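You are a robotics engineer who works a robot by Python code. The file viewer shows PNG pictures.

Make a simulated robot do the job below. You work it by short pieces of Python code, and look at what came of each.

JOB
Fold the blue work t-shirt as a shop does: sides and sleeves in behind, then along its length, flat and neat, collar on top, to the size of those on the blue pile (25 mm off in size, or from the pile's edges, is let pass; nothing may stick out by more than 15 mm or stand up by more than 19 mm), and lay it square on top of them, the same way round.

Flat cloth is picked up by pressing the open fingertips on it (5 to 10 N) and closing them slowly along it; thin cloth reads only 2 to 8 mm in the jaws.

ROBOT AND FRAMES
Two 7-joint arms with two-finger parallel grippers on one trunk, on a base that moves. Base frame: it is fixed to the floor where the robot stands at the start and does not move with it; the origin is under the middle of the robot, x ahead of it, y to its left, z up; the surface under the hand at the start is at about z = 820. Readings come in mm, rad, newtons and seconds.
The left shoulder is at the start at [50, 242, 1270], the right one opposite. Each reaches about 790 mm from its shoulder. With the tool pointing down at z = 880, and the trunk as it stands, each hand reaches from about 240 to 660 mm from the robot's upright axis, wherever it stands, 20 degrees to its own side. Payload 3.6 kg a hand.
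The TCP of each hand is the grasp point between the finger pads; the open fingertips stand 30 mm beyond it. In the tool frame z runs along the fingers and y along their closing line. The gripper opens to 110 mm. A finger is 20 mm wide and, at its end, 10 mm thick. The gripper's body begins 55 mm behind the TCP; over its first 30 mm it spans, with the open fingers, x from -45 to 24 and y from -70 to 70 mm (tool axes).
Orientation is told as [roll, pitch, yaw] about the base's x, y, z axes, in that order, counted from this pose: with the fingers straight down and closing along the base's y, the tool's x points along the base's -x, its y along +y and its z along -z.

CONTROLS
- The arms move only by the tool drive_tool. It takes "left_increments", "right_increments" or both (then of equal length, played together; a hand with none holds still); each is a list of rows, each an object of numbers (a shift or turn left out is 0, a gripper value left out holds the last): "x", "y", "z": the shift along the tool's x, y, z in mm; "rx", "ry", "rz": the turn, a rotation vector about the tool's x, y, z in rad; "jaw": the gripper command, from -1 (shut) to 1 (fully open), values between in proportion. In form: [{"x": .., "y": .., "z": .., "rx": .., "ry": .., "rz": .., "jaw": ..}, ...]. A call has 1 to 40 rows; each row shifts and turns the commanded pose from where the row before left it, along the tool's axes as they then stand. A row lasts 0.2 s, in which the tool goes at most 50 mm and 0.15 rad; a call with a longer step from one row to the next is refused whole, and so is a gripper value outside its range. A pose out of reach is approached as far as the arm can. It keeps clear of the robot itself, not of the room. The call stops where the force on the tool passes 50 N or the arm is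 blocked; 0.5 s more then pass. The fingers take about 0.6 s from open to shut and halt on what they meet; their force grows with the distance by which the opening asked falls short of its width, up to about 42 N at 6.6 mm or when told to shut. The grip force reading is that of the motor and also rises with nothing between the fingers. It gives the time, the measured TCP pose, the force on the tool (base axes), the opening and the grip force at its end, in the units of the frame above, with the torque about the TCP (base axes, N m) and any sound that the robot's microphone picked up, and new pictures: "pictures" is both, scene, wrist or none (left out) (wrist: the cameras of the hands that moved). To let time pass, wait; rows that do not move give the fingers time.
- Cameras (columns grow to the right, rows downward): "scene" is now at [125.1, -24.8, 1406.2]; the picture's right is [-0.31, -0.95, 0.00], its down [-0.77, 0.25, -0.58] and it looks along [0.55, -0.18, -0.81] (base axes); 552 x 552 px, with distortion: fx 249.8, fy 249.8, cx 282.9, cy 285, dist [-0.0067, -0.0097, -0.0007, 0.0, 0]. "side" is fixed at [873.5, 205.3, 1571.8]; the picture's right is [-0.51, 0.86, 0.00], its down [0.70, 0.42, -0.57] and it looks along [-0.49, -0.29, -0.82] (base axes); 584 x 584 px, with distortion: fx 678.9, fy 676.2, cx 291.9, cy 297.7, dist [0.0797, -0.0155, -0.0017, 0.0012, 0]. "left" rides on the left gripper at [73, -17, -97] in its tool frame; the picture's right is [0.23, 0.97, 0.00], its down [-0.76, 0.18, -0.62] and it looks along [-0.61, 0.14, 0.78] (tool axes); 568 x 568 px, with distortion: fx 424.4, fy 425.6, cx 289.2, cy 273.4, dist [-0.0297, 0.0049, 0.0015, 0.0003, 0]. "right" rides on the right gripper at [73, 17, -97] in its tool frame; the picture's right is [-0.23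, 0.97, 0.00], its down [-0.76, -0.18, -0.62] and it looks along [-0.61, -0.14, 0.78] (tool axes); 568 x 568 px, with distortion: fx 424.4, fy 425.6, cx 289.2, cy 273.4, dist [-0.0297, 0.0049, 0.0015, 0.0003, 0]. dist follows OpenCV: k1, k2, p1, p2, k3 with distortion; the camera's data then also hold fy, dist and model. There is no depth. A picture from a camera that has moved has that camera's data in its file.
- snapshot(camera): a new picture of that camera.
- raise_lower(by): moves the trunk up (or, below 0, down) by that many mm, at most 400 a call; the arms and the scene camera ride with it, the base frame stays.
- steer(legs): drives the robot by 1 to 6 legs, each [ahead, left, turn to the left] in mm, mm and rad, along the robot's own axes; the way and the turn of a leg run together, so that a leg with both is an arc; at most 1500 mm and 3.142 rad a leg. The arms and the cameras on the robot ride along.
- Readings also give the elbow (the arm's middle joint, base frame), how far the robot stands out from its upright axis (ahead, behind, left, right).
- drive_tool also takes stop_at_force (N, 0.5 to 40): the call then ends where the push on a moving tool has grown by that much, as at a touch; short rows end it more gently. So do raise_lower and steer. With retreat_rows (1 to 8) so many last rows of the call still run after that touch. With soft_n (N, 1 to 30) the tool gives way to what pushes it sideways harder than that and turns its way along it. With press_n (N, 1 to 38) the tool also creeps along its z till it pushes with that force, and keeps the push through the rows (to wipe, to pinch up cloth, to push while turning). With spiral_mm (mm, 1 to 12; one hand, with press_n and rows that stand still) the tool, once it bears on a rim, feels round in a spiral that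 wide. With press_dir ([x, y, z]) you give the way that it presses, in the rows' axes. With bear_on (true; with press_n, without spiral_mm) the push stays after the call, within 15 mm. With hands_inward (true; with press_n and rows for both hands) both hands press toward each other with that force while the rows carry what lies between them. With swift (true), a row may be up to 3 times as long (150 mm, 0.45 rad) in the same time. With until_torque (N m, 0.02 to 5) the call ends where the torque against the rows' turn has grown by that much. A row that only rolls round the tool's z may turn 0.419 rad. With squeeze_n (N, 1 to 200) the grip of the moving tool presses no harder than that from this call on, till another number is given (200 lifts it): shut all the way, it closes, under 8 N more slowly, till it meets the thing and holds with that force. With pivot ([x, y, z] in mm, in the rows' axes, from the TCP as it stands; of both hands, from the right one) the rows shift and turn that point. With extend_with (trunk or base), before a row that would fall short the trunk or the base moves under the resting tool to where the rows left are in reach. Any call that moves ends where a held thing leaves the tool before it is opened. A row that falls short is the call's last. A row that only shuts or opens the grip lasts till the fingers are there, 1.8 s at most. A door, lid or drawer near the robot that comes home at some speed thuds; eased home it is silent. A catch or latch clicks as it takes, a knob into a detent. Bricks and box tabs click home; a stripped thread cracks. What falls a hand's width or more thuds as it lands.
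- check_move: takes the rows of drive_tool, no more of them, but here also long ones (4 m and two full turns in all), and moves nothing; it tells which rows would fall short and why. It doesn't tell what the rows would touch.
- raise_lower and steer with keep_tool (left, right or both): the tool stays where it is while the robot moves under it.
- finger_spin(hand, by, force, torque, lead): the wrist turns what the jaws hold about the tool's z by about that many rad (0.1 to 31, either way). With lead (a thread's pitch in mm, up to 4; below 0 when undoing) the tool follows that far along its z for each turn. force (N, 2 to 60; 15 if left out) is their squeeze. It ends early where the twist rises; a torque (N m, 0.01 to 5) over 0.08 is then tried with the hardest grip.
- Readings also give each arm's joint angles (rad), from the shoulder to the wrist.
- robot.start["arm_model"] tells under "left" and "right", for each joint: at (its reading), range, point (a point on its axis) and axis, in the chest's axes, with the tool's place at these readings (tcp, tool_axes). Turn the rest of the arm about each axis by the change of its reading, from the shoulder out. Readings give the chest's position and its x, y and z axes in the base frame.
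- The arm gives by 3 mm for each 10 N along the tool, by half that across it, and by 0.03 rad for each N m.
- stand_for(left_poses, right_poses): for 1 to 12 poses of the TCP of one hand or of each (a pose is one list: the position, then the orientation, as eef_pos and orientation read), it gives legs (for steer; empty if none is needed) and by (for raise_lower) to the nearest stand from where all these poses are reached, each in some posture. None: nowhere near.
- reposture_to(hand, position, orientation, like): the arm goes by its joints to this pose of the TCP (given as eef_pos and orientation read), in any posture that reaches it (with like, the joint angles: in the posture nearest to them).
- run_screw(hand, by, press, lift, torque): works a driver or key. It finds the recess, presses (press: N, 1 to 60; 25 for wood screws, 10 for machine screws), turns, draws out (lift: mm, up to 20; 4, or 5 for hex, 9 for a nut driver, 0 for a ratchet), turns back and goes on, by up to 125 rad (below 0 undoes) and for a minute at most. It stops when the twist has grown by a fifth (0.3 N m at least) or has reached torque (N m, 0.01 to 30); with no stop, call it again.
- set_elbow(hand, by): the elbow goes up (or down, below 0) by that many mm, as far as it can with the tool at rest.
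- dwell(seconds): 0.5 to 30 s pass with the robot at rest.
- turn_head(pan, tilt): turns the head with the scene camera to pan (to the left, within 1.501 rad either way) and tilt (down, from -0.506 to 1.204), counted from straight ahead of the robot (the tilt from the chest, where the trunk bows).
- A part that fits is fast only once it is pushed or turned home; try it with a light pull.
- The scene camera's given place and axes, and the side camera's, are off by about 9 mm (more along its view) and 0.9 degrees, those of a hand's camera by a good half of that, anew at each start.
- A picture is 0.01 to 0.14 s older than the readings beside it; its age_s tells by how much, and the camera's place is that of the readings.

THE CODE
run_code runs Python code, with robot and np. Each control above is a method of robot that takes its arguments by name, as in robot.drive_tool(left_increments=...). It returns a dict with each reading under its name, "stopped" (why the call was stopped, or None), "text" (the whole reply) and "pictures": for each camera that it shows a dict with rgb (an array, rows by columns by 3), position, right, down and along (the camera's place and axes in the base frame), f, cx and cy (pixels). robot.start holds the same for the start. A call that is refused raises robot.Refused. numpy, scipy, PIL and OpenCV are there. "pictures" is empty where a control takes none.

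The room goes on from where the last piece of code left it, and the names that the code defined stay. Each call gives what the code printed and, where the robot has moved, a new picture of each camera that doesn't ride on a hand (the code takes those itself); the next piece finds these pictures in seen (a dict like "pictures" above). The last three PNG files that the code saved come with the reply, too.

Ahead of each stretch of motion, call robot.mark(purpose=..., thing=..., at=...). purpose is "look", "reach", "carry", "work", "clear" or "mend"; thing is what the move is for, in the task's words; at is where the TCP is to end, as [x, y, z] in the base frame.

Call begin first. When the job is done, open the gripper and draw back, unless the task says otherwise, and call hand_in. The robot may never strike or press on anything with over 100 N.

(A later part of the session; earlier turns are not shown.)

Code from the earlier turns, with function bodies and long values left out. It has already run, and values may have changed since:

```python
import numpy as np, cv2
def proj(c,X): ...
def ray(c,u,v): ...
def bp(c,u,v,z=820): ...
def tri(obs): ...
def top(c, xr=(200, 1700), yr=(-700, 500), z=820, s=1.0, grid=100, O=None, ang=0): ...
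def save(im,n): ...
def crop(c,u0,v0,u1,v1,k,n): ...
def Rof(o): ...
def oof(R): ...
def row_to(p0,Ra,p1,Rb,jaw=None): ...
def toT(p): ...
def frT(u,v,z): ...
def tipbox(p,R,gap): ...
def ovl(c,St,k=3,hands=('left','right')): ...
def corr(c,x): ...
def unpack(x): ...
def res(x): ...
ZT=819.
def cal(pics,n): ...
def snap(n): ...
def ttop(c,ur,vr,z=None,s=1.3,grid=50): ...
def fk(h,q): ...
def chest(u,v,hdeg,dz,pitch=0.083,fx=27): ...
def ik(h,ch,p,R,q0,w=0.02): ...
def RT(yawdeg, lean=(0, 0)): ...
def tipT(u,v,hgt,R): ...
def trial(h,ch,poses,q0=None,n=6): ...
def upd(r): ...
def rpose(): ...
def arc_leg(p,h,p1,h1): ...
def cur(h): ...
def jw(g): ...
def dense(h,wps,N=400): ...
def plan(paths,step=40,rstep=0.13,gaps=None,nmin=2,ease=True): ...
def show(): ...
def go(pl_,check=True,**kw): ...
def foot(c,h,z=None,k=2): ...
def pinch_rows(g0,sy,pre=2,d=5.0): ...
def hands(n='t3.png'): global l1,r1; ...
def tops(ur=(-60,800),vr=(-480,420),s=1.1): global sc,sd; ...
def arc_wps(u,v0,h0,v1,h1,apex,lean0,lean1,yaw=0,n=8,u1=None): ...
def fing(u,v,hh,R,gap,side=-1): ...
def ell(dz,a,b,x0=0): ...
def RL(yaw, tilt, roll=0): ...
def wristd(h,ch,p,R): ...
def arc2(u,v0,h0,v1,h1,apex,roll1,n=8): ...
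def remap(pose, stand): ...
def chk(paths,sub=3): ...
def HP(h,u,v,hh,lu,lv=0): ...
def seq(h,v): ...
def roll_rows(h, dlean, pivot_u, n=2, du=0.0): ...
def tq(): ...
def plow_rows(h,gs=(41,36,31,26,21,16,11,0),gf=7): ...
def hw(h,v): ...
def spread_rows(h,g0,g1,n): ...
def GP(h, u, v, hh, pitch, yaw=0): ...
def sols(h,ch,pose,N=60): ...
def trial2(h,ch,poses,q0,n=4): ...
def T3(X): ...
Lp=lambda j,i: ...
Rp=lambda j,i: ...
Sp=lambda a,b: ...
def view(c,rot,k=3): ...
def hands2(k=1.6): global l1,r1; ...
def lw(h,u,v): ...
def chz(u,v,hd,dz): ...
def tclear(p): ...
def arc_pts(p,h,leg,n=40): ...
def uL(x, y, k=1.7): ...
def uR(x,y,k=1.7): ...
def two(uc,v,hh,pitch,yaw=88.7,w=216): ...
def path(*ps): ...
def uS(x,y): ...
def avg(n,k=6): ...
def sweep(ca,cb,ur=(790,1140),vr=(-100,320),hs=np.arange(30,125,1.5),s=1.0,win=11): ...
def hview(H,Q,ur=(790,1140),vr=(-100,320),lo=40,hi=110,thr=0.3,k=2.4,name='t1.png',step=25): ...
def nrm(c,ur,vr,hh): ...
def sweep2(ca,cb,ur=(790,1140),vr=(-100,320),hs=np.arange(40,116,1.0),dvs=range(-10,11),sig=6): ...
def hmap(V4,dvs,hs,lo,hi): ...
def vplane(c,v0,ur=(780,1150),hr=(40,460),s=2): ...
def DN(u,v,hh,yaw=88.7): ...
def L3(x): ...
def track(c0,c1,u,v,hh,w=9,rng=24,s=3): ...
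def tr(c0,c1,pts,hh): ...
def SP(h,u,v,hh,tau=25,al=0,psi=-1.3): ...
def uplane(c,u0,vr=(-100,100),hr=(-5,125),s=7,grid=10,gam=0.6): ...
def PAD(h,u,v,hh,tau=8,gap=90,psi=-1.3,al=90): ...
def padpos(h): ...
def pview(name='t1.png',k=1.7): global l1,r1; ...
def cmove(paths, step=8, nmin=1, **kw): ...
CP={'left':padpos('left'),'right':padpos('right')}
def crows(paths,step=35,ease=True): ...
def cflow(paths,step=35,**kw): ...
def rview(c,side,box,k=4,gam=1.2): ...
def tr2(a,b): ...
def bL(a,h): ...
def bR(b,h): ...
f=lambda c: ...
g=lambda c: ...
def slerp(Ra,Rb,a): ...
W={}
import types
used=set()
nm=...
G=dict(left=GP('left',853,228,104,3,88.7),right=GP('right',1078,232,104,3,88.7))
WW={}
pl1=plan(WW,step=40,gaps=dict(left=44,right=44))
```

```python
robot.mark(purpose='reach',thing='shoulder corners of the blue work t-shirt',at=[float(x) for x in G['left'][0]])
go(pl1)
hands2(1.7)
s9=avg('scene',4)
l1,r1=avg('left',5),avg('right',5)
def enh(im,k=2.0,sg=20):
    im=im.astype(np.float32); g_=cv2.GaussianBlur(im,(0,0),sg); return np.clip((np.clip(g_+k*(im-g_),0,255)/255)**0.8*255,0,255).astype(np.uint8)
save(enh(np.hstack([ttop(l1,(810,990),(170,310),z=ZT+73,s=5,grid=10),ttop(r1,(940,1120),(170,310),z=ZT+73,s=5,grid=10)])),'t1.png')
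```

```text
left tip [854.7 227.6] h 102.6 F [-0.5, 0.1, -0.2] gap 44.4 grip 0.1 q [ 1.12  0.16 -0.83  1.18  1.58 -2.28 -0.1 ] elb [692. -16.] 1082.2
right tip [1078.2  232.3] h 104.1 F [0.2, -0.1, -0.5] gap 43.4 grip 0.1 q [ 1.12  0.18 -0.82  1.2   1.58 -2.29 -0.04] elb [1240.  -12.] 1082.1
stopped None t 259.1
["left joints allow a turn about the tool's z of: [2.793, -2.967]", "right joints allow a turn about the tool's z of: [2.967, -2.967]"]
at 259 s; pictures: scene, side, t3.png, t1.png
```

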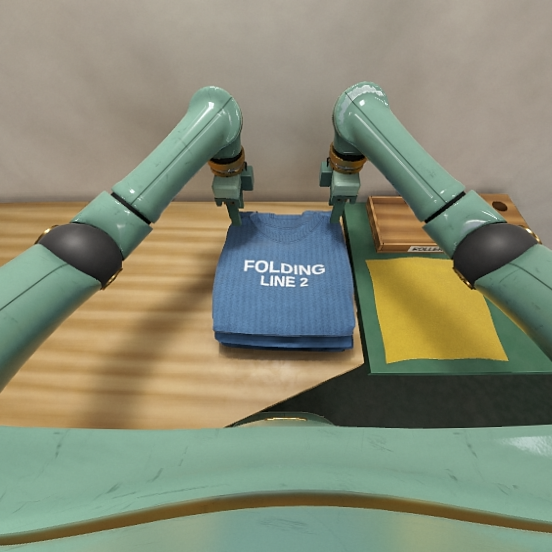

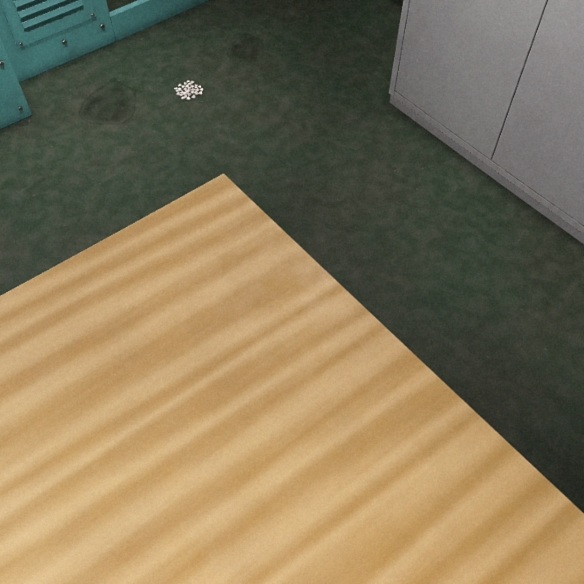

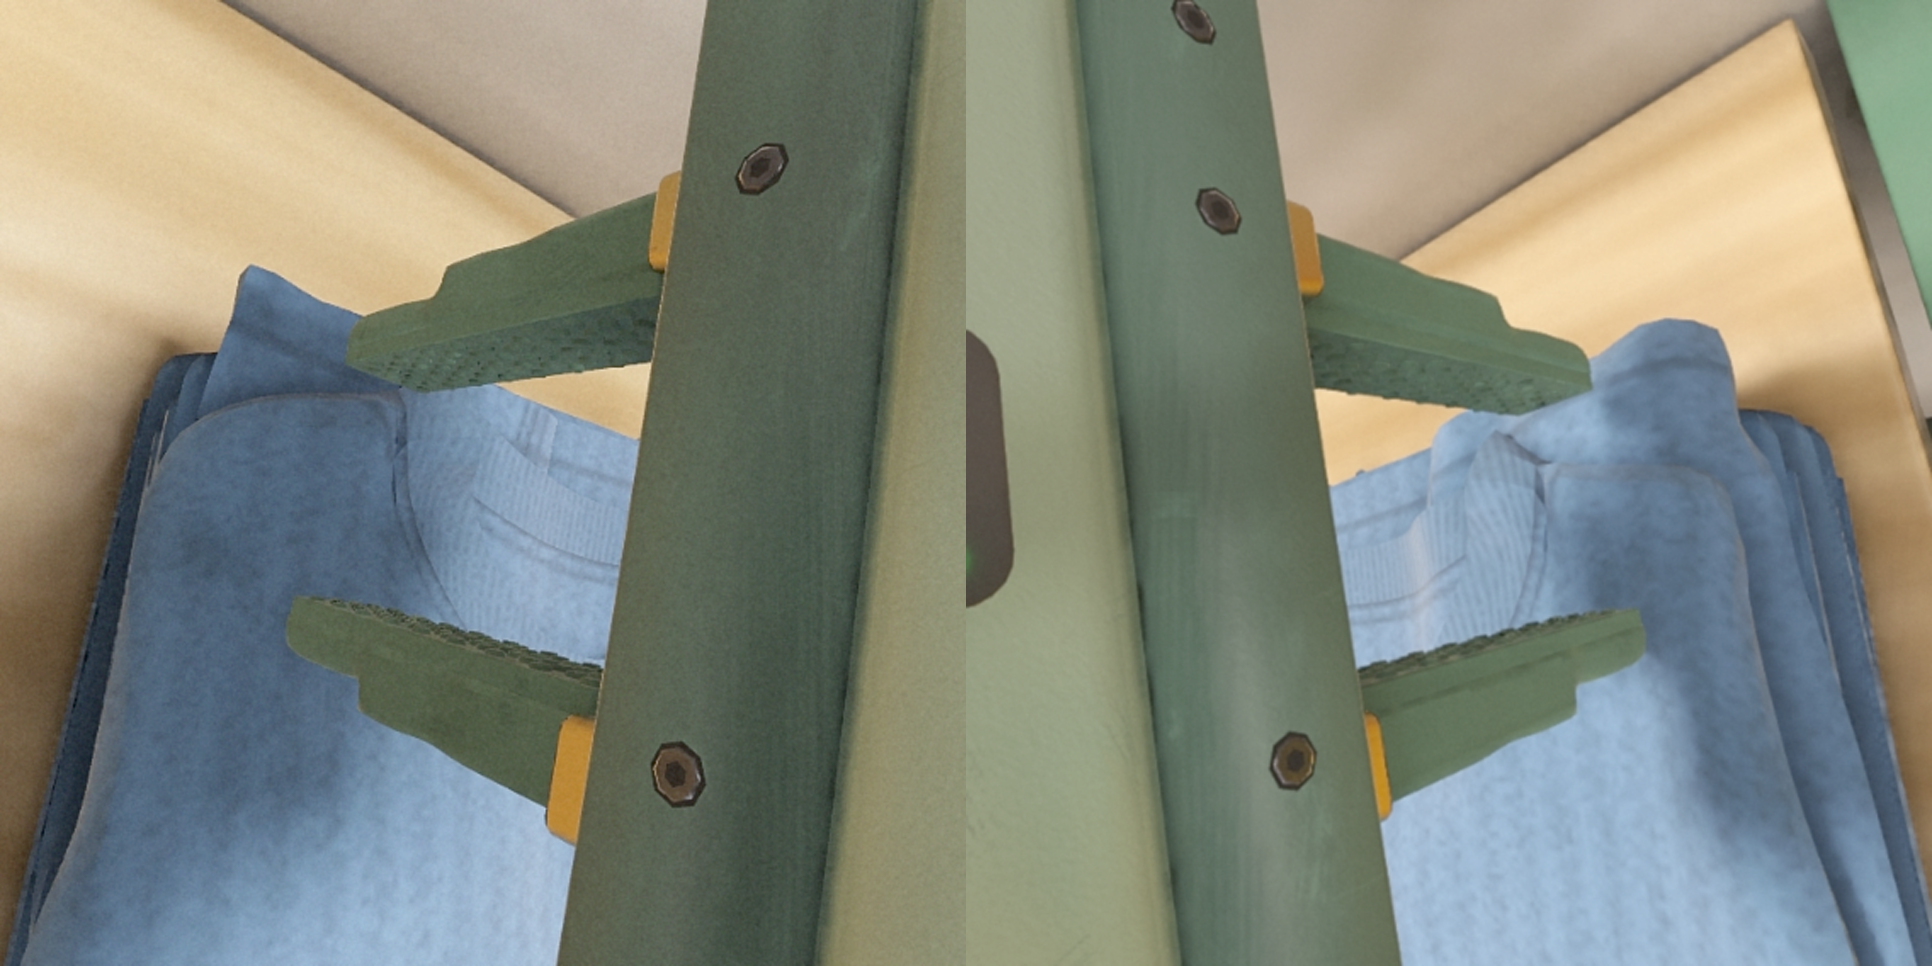

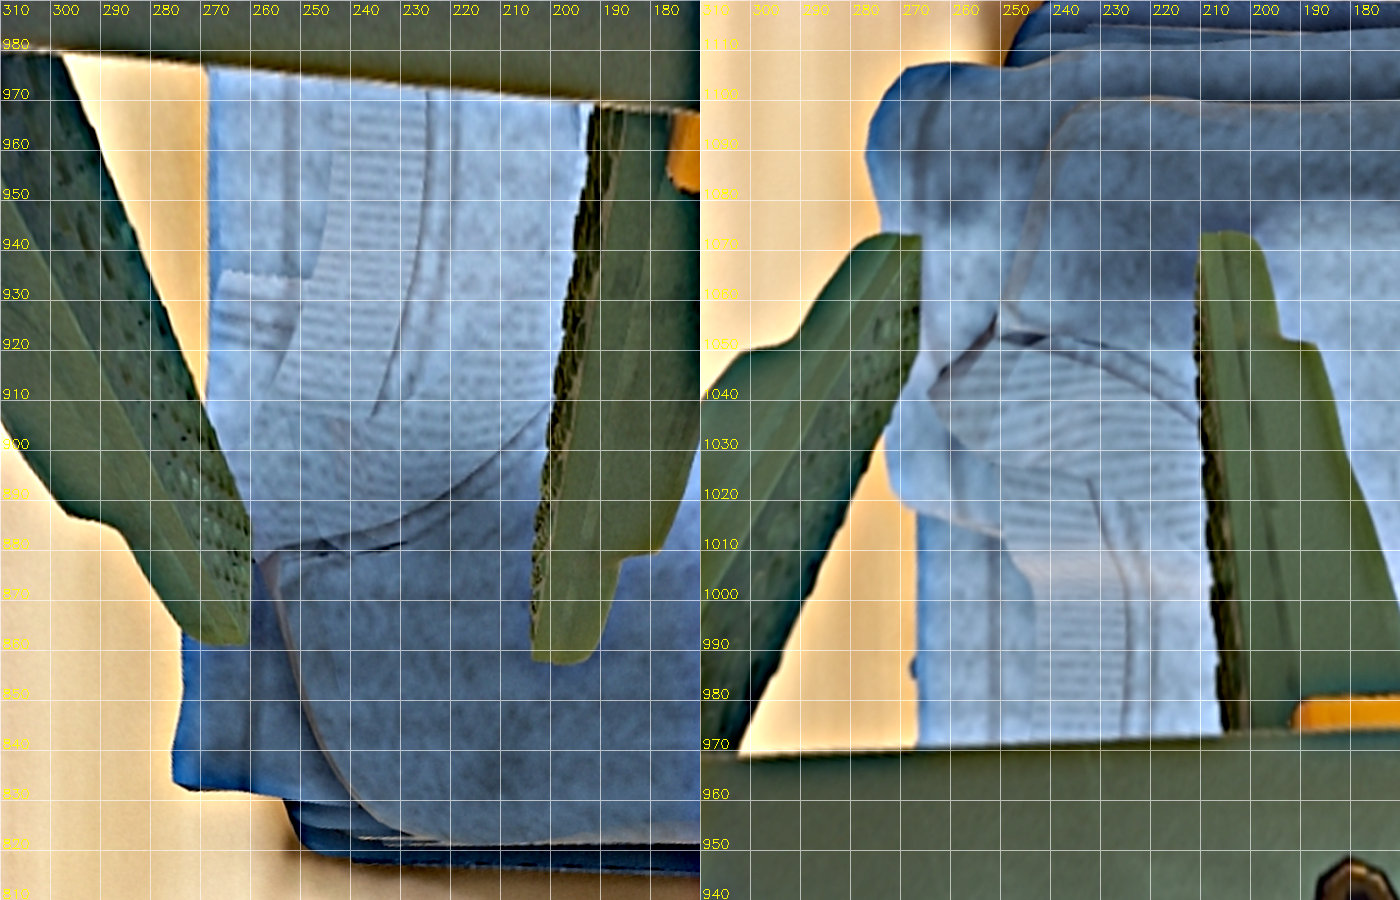

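```python
def rel(segs,**kw):
    # segs: list of (n, {hand:(du,dv,dh)}, {hand:gap at the end} or None)
    hs_=sorted({h for s in segs for h in s[1]}); out={h+'_increments':[] for h in hs_}
    for n,d,gp in segs:
        for h in hs_:
            t=cur(h)[1].T@(frT(*(np.array(d.get(h,(0,0,0)),float)/n))-frT(0,0,0))
            for k in range(n):
                row=dict(x=float(t[0]),y=float(t[1]),z=float(t[2]))
                if gp and h in gp: row['jaw']=float(np.clip(jw(GAP[h]+(gp[h]-GAP[h])*(k+1)/n),-1,1))
                out[h+'_increments'].append(row)
            if gp and h in gp: GAP[h]=gp[h]
    return go(out,**kw)
GAP=dict(left=44,right=44)
robot.mark(purpose='reach',thing='shoulder corners of the blue work t-shirt',at=[float(x) for x in frT(853,235,ZT+100)])
rel([(3,dict(left=(-1.7,8.5,-22),right=(0,-1,-23.5)),None),(4,dict(left=(0,0,-10),right=(0,0,-10)),None)])
hands2(1.7)
```

```text
left tip [853.2 236. ] h 71.1 F [-0.3, -0.1, 0.8] gap 44.4 grip 0.1 q [ 1.1   0.13 -0.83  1.08  1.46 -2.13 -0.24] elb [700. -19.] 1076.1
right tip [1078.3  231.3] h 70.6 F [0.3, 0.0, -0.1] gap 43.4 grip 0.1 q [ 1.07  0.18 -0.83  1.16  1.48 -2.18 -0.13] elb [1237.  -19.] 1068.9
stopped None t 260.9
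["left joints allow a turn about the tool's z of: [2.618, -3.316]", "right joints allow a turn about the tool's z of: [3.142, -2.793]"]
at 261 s; pictures: scene, side, t3.png
```

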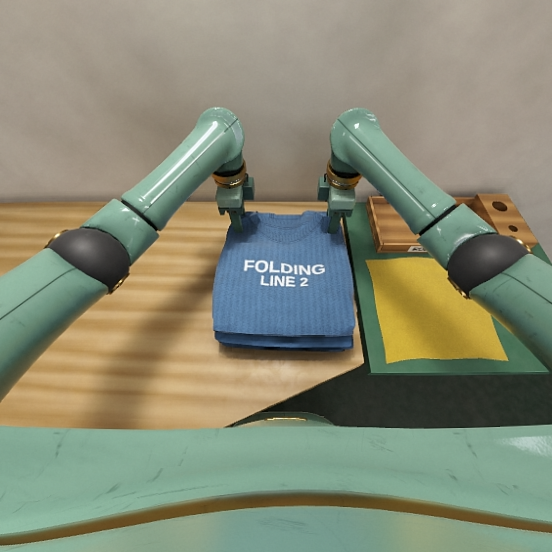

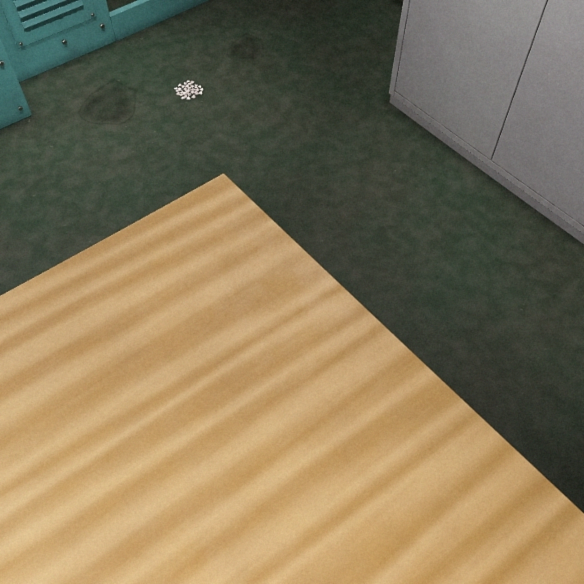

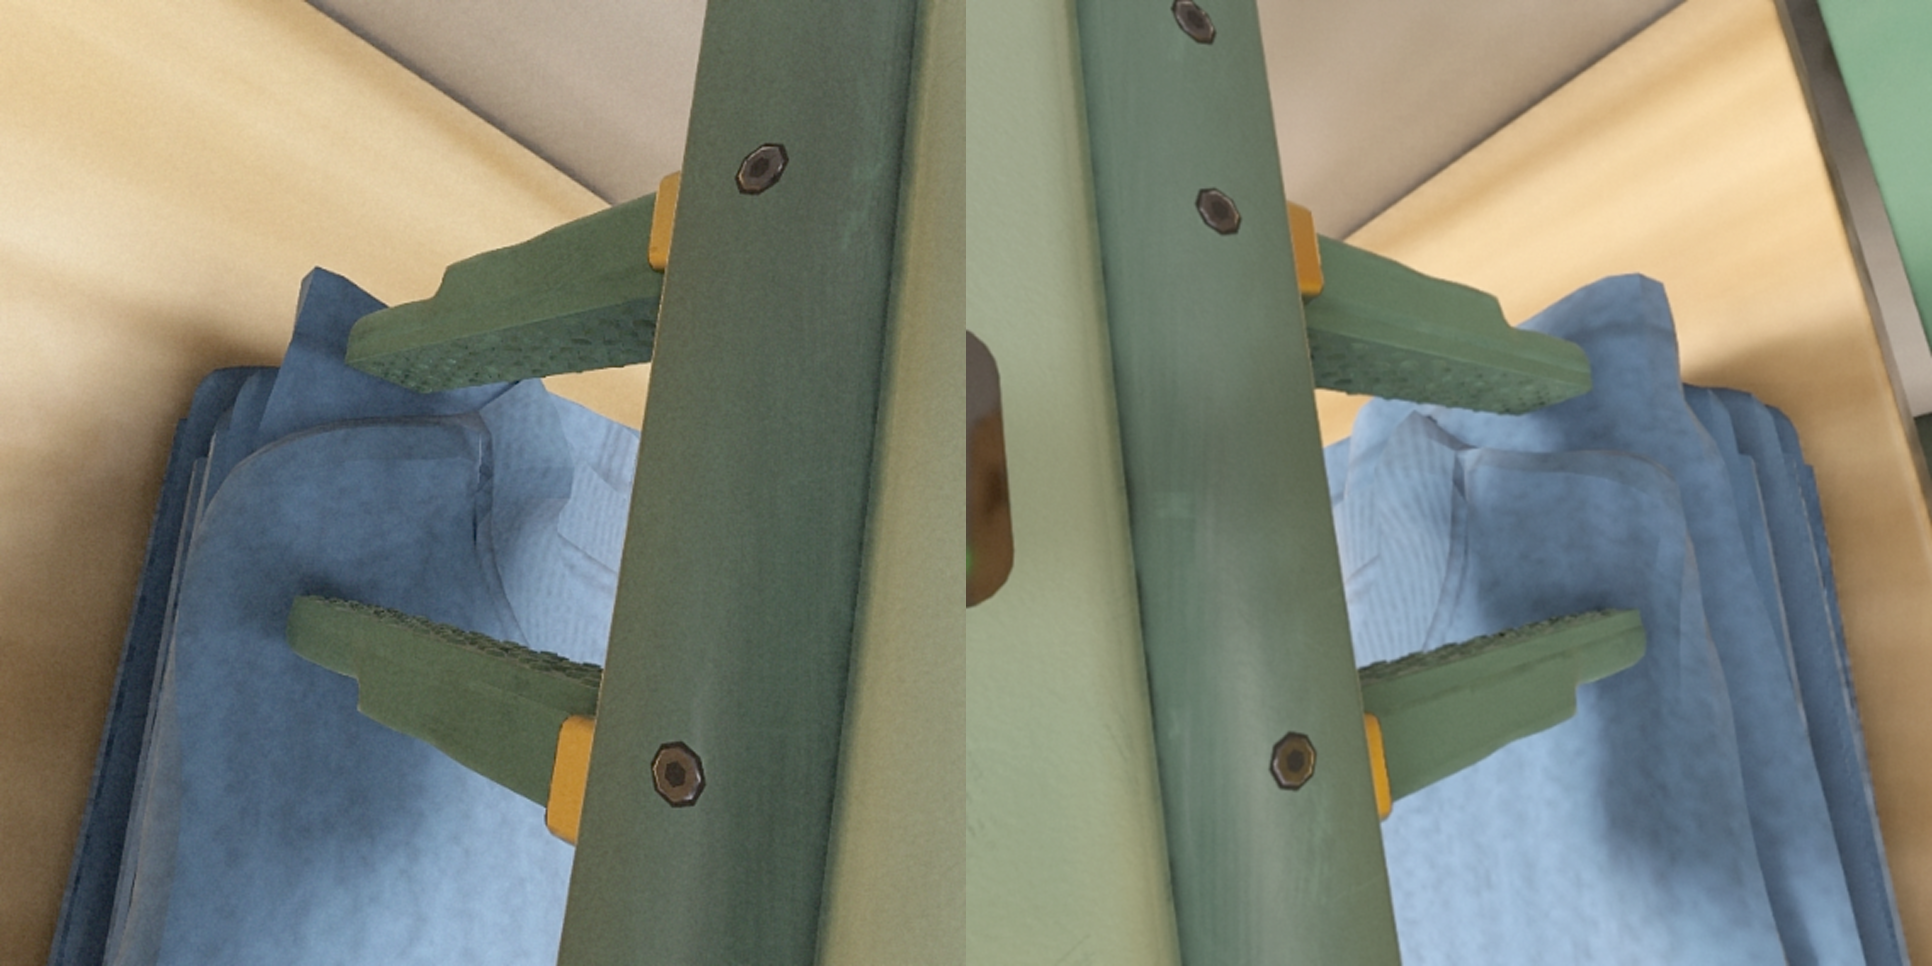

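```python
rel([(2,dict(left=(0,0,-3.2),right=(0,0,-5)),None)])
def fview(name='t3.png',k=3.2):
    global l1,r1
    l1,r1=avg('left',4),avg('right',4)
    a_=np.rot90(l1['rgb'],1)[120:460,80:380]; b_=np.rot90(r1['rgb'],-1)[120:460,188:488]
    save(enh(cv2.resize(np.hstack([a_,b_]),None,fx=k,fy=k,interpolation=cv2.INTER_CUBIC),1.6,25),name)
fview()
```

```text
left tip [853.3 236. ] h 68.9 F [-0.2, 0.4, 4.1] gap 44.4 grip 0.1 q [ 1.09  0.13 -0.83  1.08  1.45 -2.13 -0.25] elb [700. -20.] 1075.9
right tip [1078.   231.3] h 66.8 F [0.2, 0.3, 2.3] gap 43.4 grip 0.0 q [ 1.06  0.17 -0.83  1.15  1.46 -2.16 -0.14] elb [1236.  -19.] 1067.9
stopped None t 261.7
["left joints allow a turn about the tool's z of: [2.618, -3.316]", "right joints allow a turn about the tool's z of: [3.665, -2.793]"]
at 262 s; pictures: scene, side, t3.png
```

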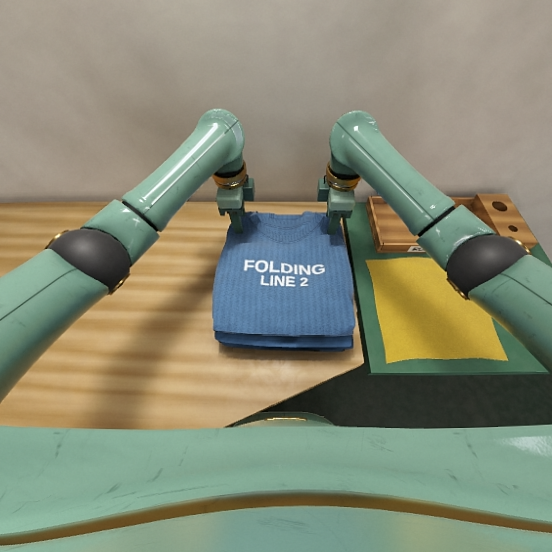

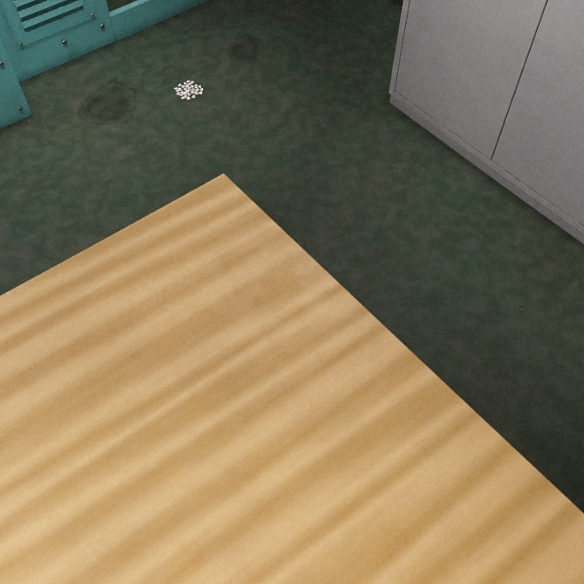

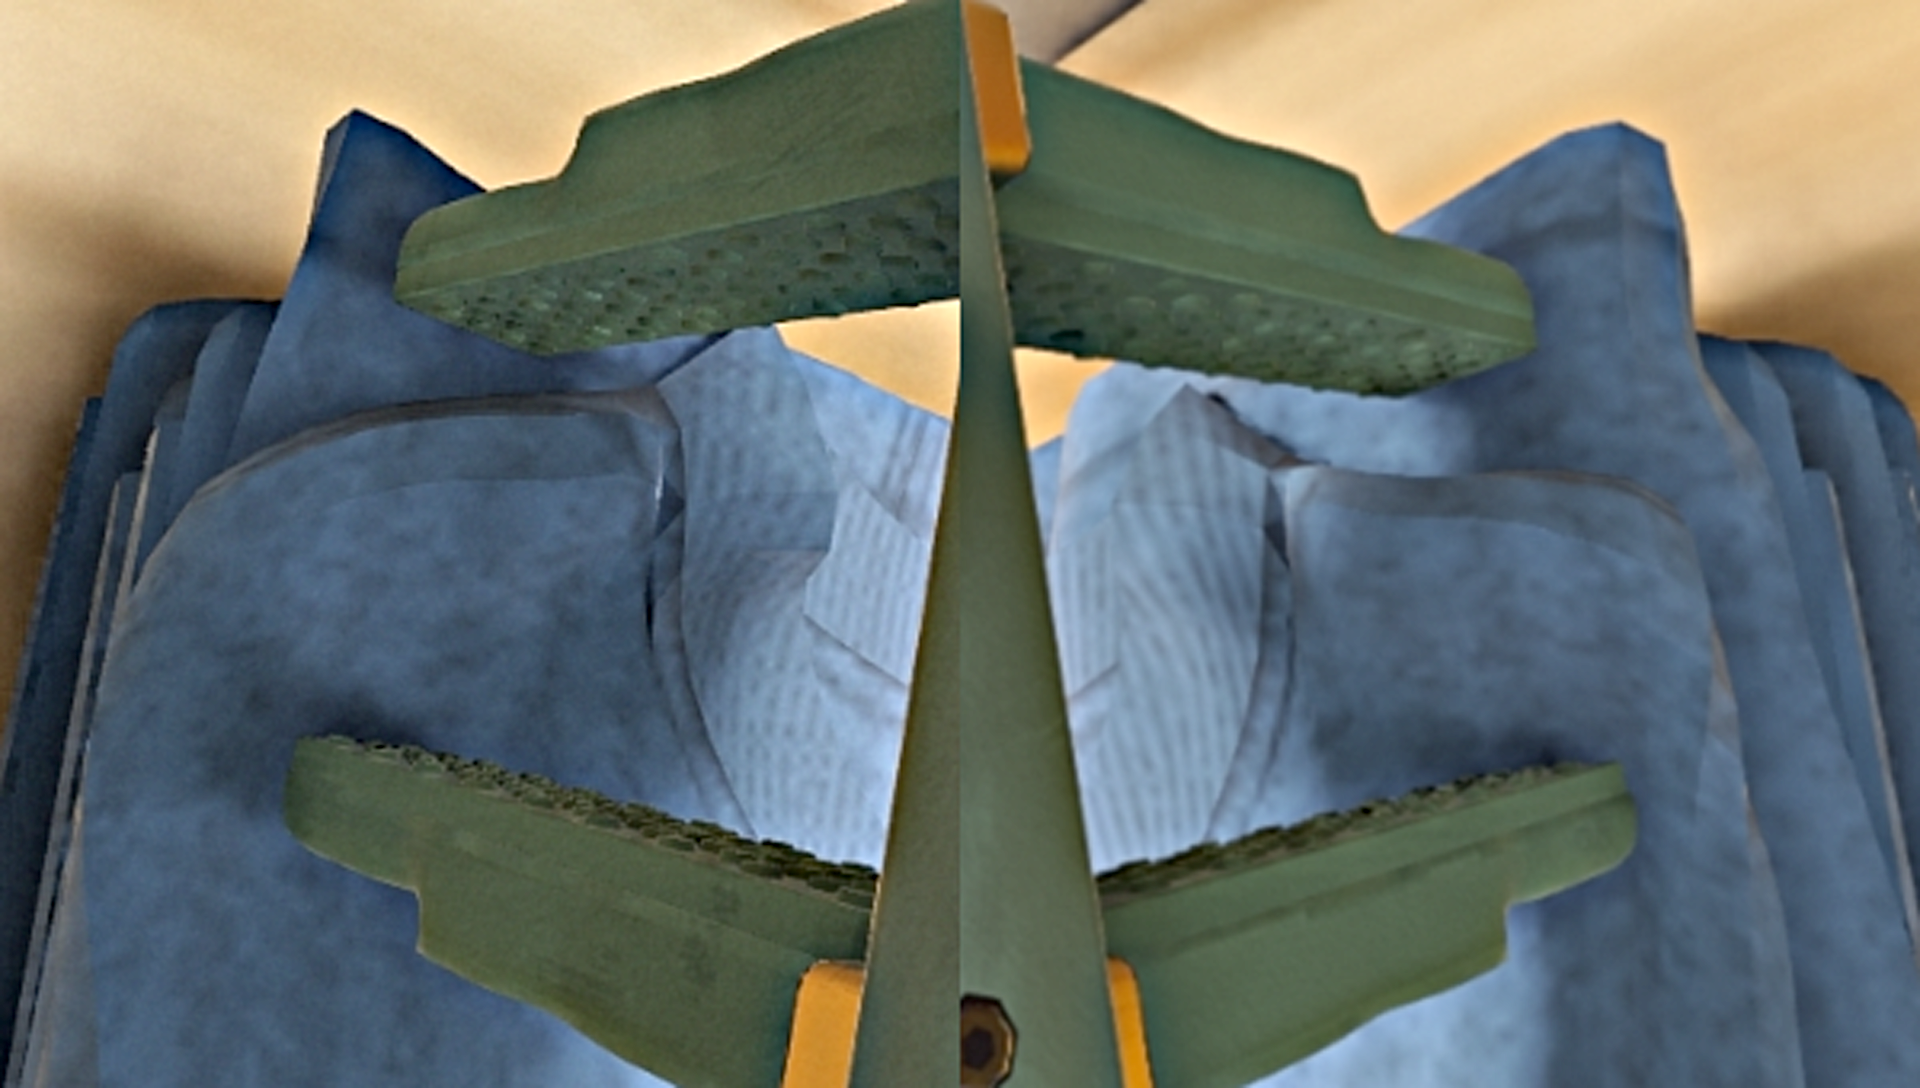

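```python
rel([(5,dict(left=(-0.2,-10,0),right=(-0.2,-10,-0.8)),dict(left=24,right=24))])
fview()
```

```text
left tip [852.6 226.8] h 68.5 F [0.3, 1.7, 2.9] gap 23.3 grip 0.0 q [ 1.07  0.16 -0.84  1.15  1.48 -2.16 -0.2 ] elb [693. -23.] 1069.0
right tip [1077.9  222. ] h 66.2 F [0.6, 1.1, 1.3] gap 22.8 grip 0.0 q [ 1.04  0.19 -0.83  1.21  1.49 -2.19 -0.1 ] elb [1242.  -24.] 1061.9
stopped None t 263.2
["left joints allow a turn about the tool's z of: [2.793, -3.665]", "right joints allow a turn about the tool's z of: [3.142, -2.793]"]
at 263 s; pictures: scene, side, t3.png
```

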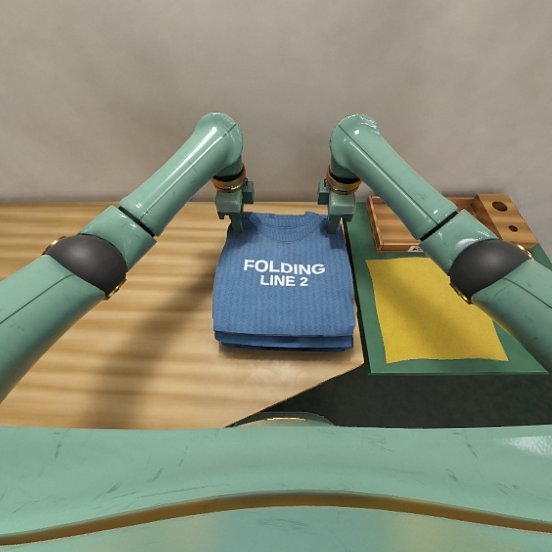

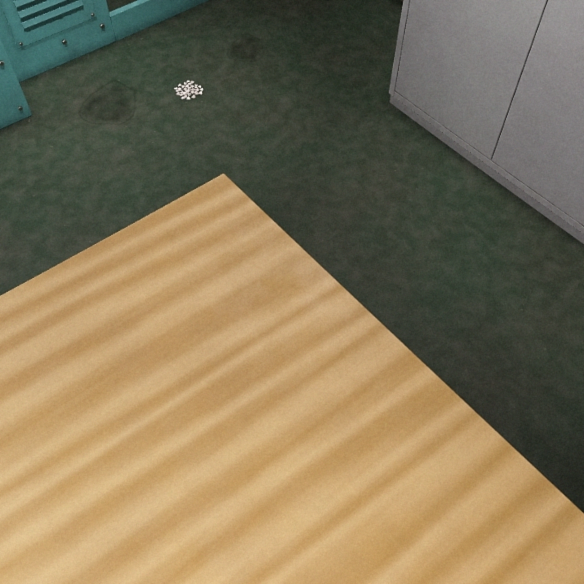

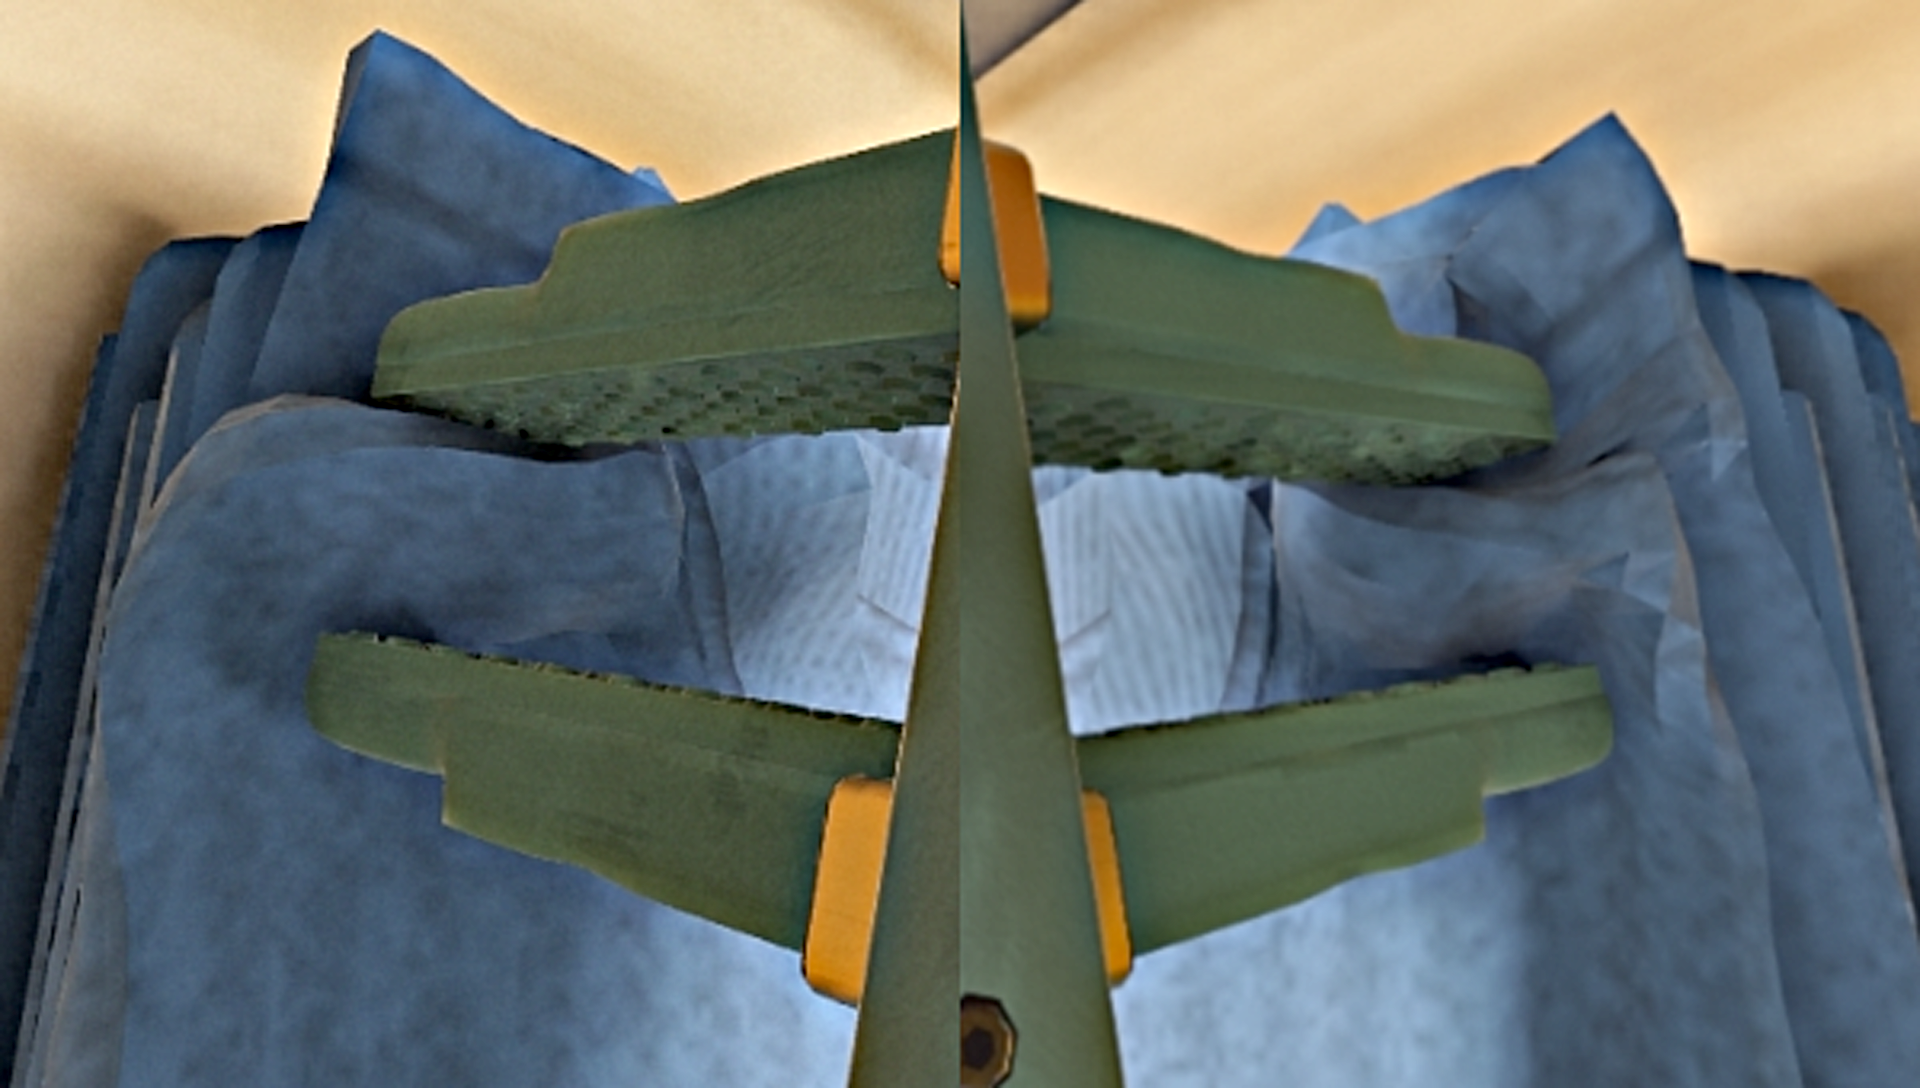

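```python
rel([(3,dict(left=(0,-2,0),right=(0,-1,0)),dict(left=12,right=12)),(1,dict(left=(0,0,0),right=(0,0,0)),dict(left=0,right=0)),(2,dict(left=(0,0,0),right=(0,0,0)),None)])
fview()
```

```text
left tip [852.8 223.4] h 68.4 F [-0.7, -0.8, 1.9] gap 3.6 grip 14.3 q [ 1.06  0.16 -0.84  1.17  1.48 -2.16 -0.19] elb [691. -25.] 1066.1
right tip [1077.4  219.5] h 66.6 F [-1.2, -0.6, 2.9] gap 4.8 grip 41.9 q [ 1.04  0.2  -0.83  1.22  1.49 -2.2  -0.09] elb [1243.  -24.] 1062.0
stopped None t 269.8
["left joints allow a turn about the tool's z of: [2.793, -3.665]", "right joints allow a turn about the tool's z of: [3.142, -2.793]"]
at 270 s; pictures: scene, side, t3.png
```

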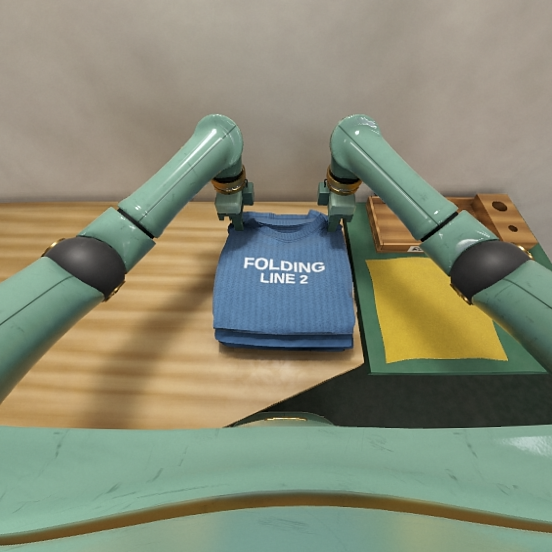

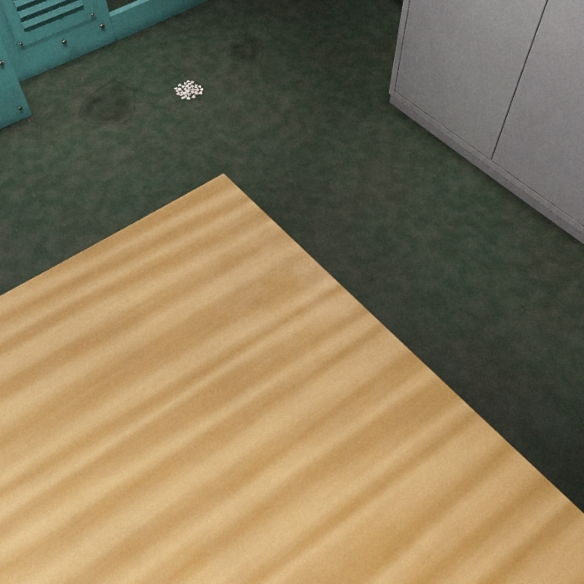

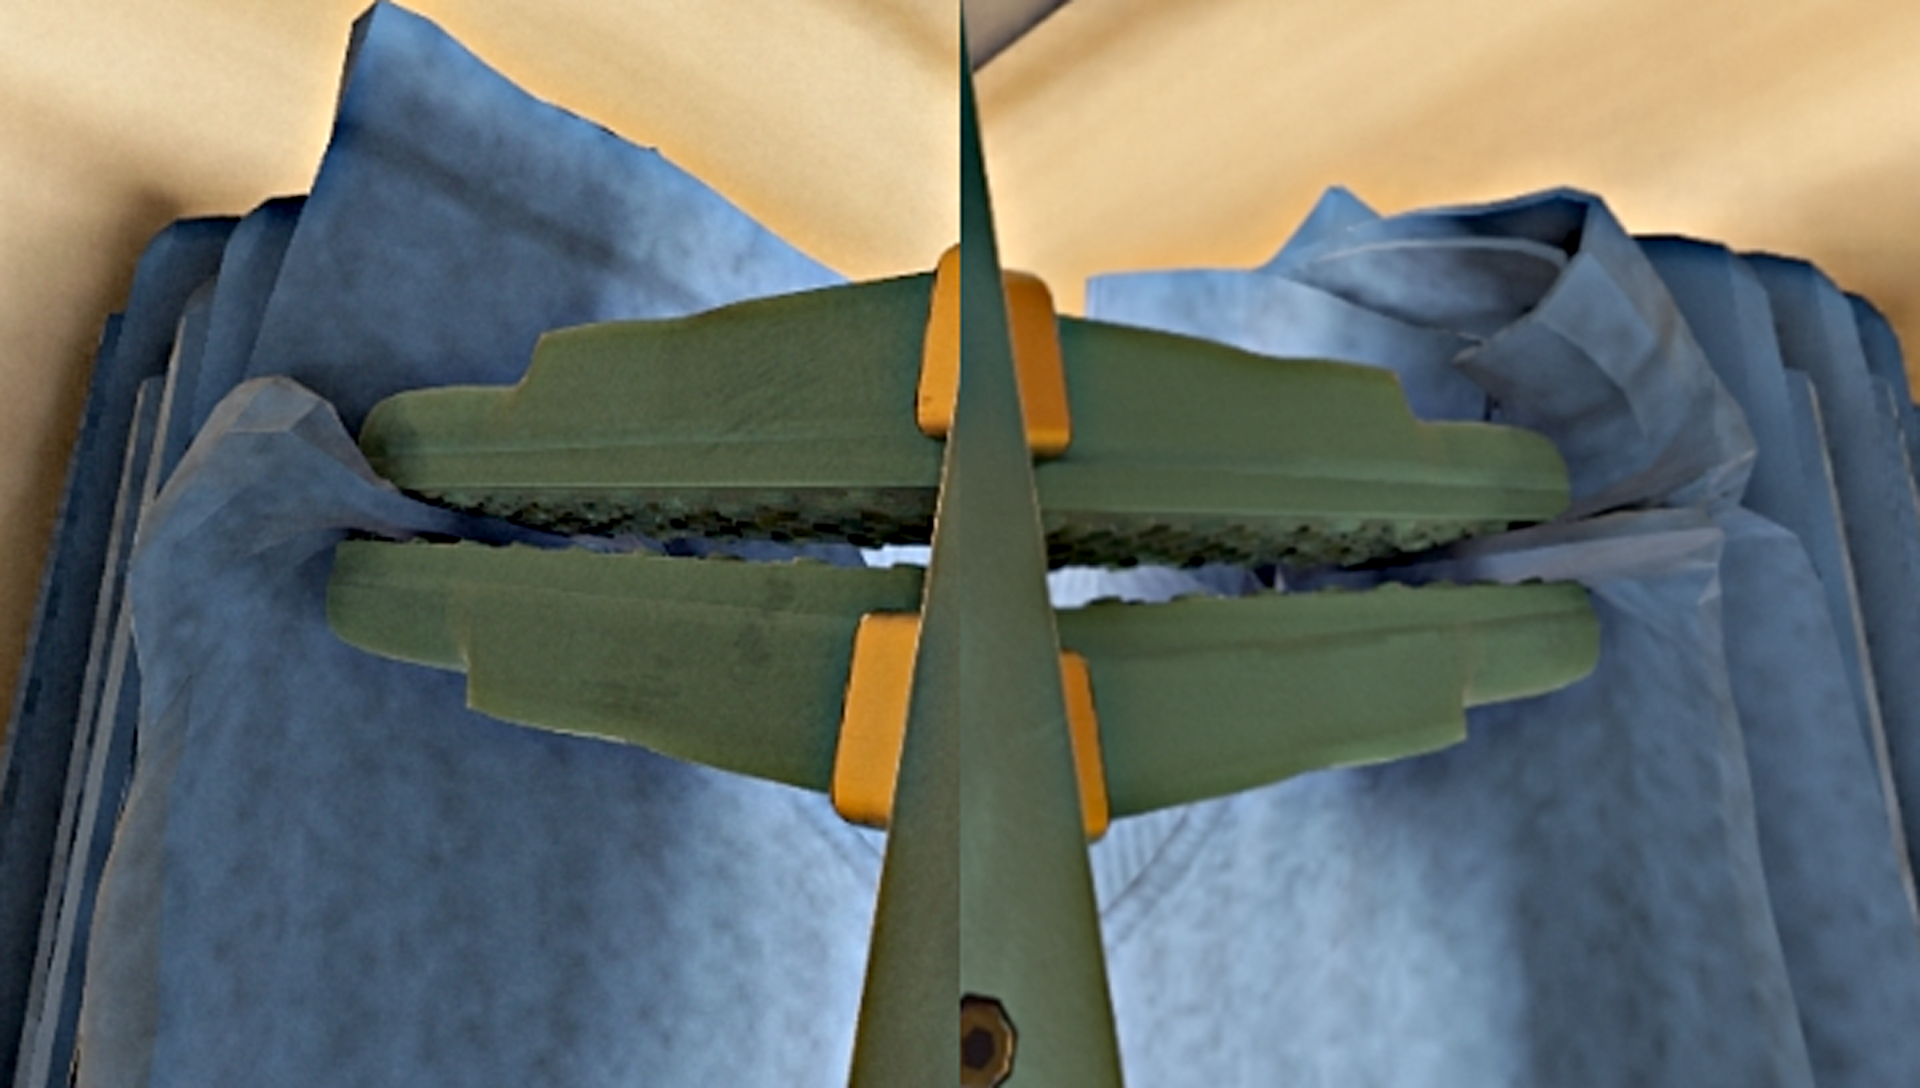

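```python
robot.mark(purpose='work',thing='top half of the blue work t-shirt: draw it forward over the hem',at=[float(x) for x in frT(853,275,ZT+115)])
rel([(3,dict(left=(0,3,16),right=(0,3,17)),None)])
fview()
```

```text
left tip [852.4 227.2] h 83.5 F [-0.1, -0.2, -0.4] gap 3.6 grip 13.2 q [ 1.09  0.16 -0.83  1.18  1.52 -2.21 -0.16] elb [690. -21.] 1074.0
right tip [1077.5  223.3] h 82.4 F [-0.4, -0.3, -0.5] gap 4.8 grip 41.9 q [ 1.07  0.2  -0.83  1.23  1.54 -2.24 -0.06] elb [1243.  -19.] 1069.1
stopped None t 270.9
["left joints allow a turn about the tool's z of: [2.793, -3.142]", "right joints allow a turn about the tool's z of: [3.665, -2.793]"]
at 271 s; pictures: scene, side, t3.png
```

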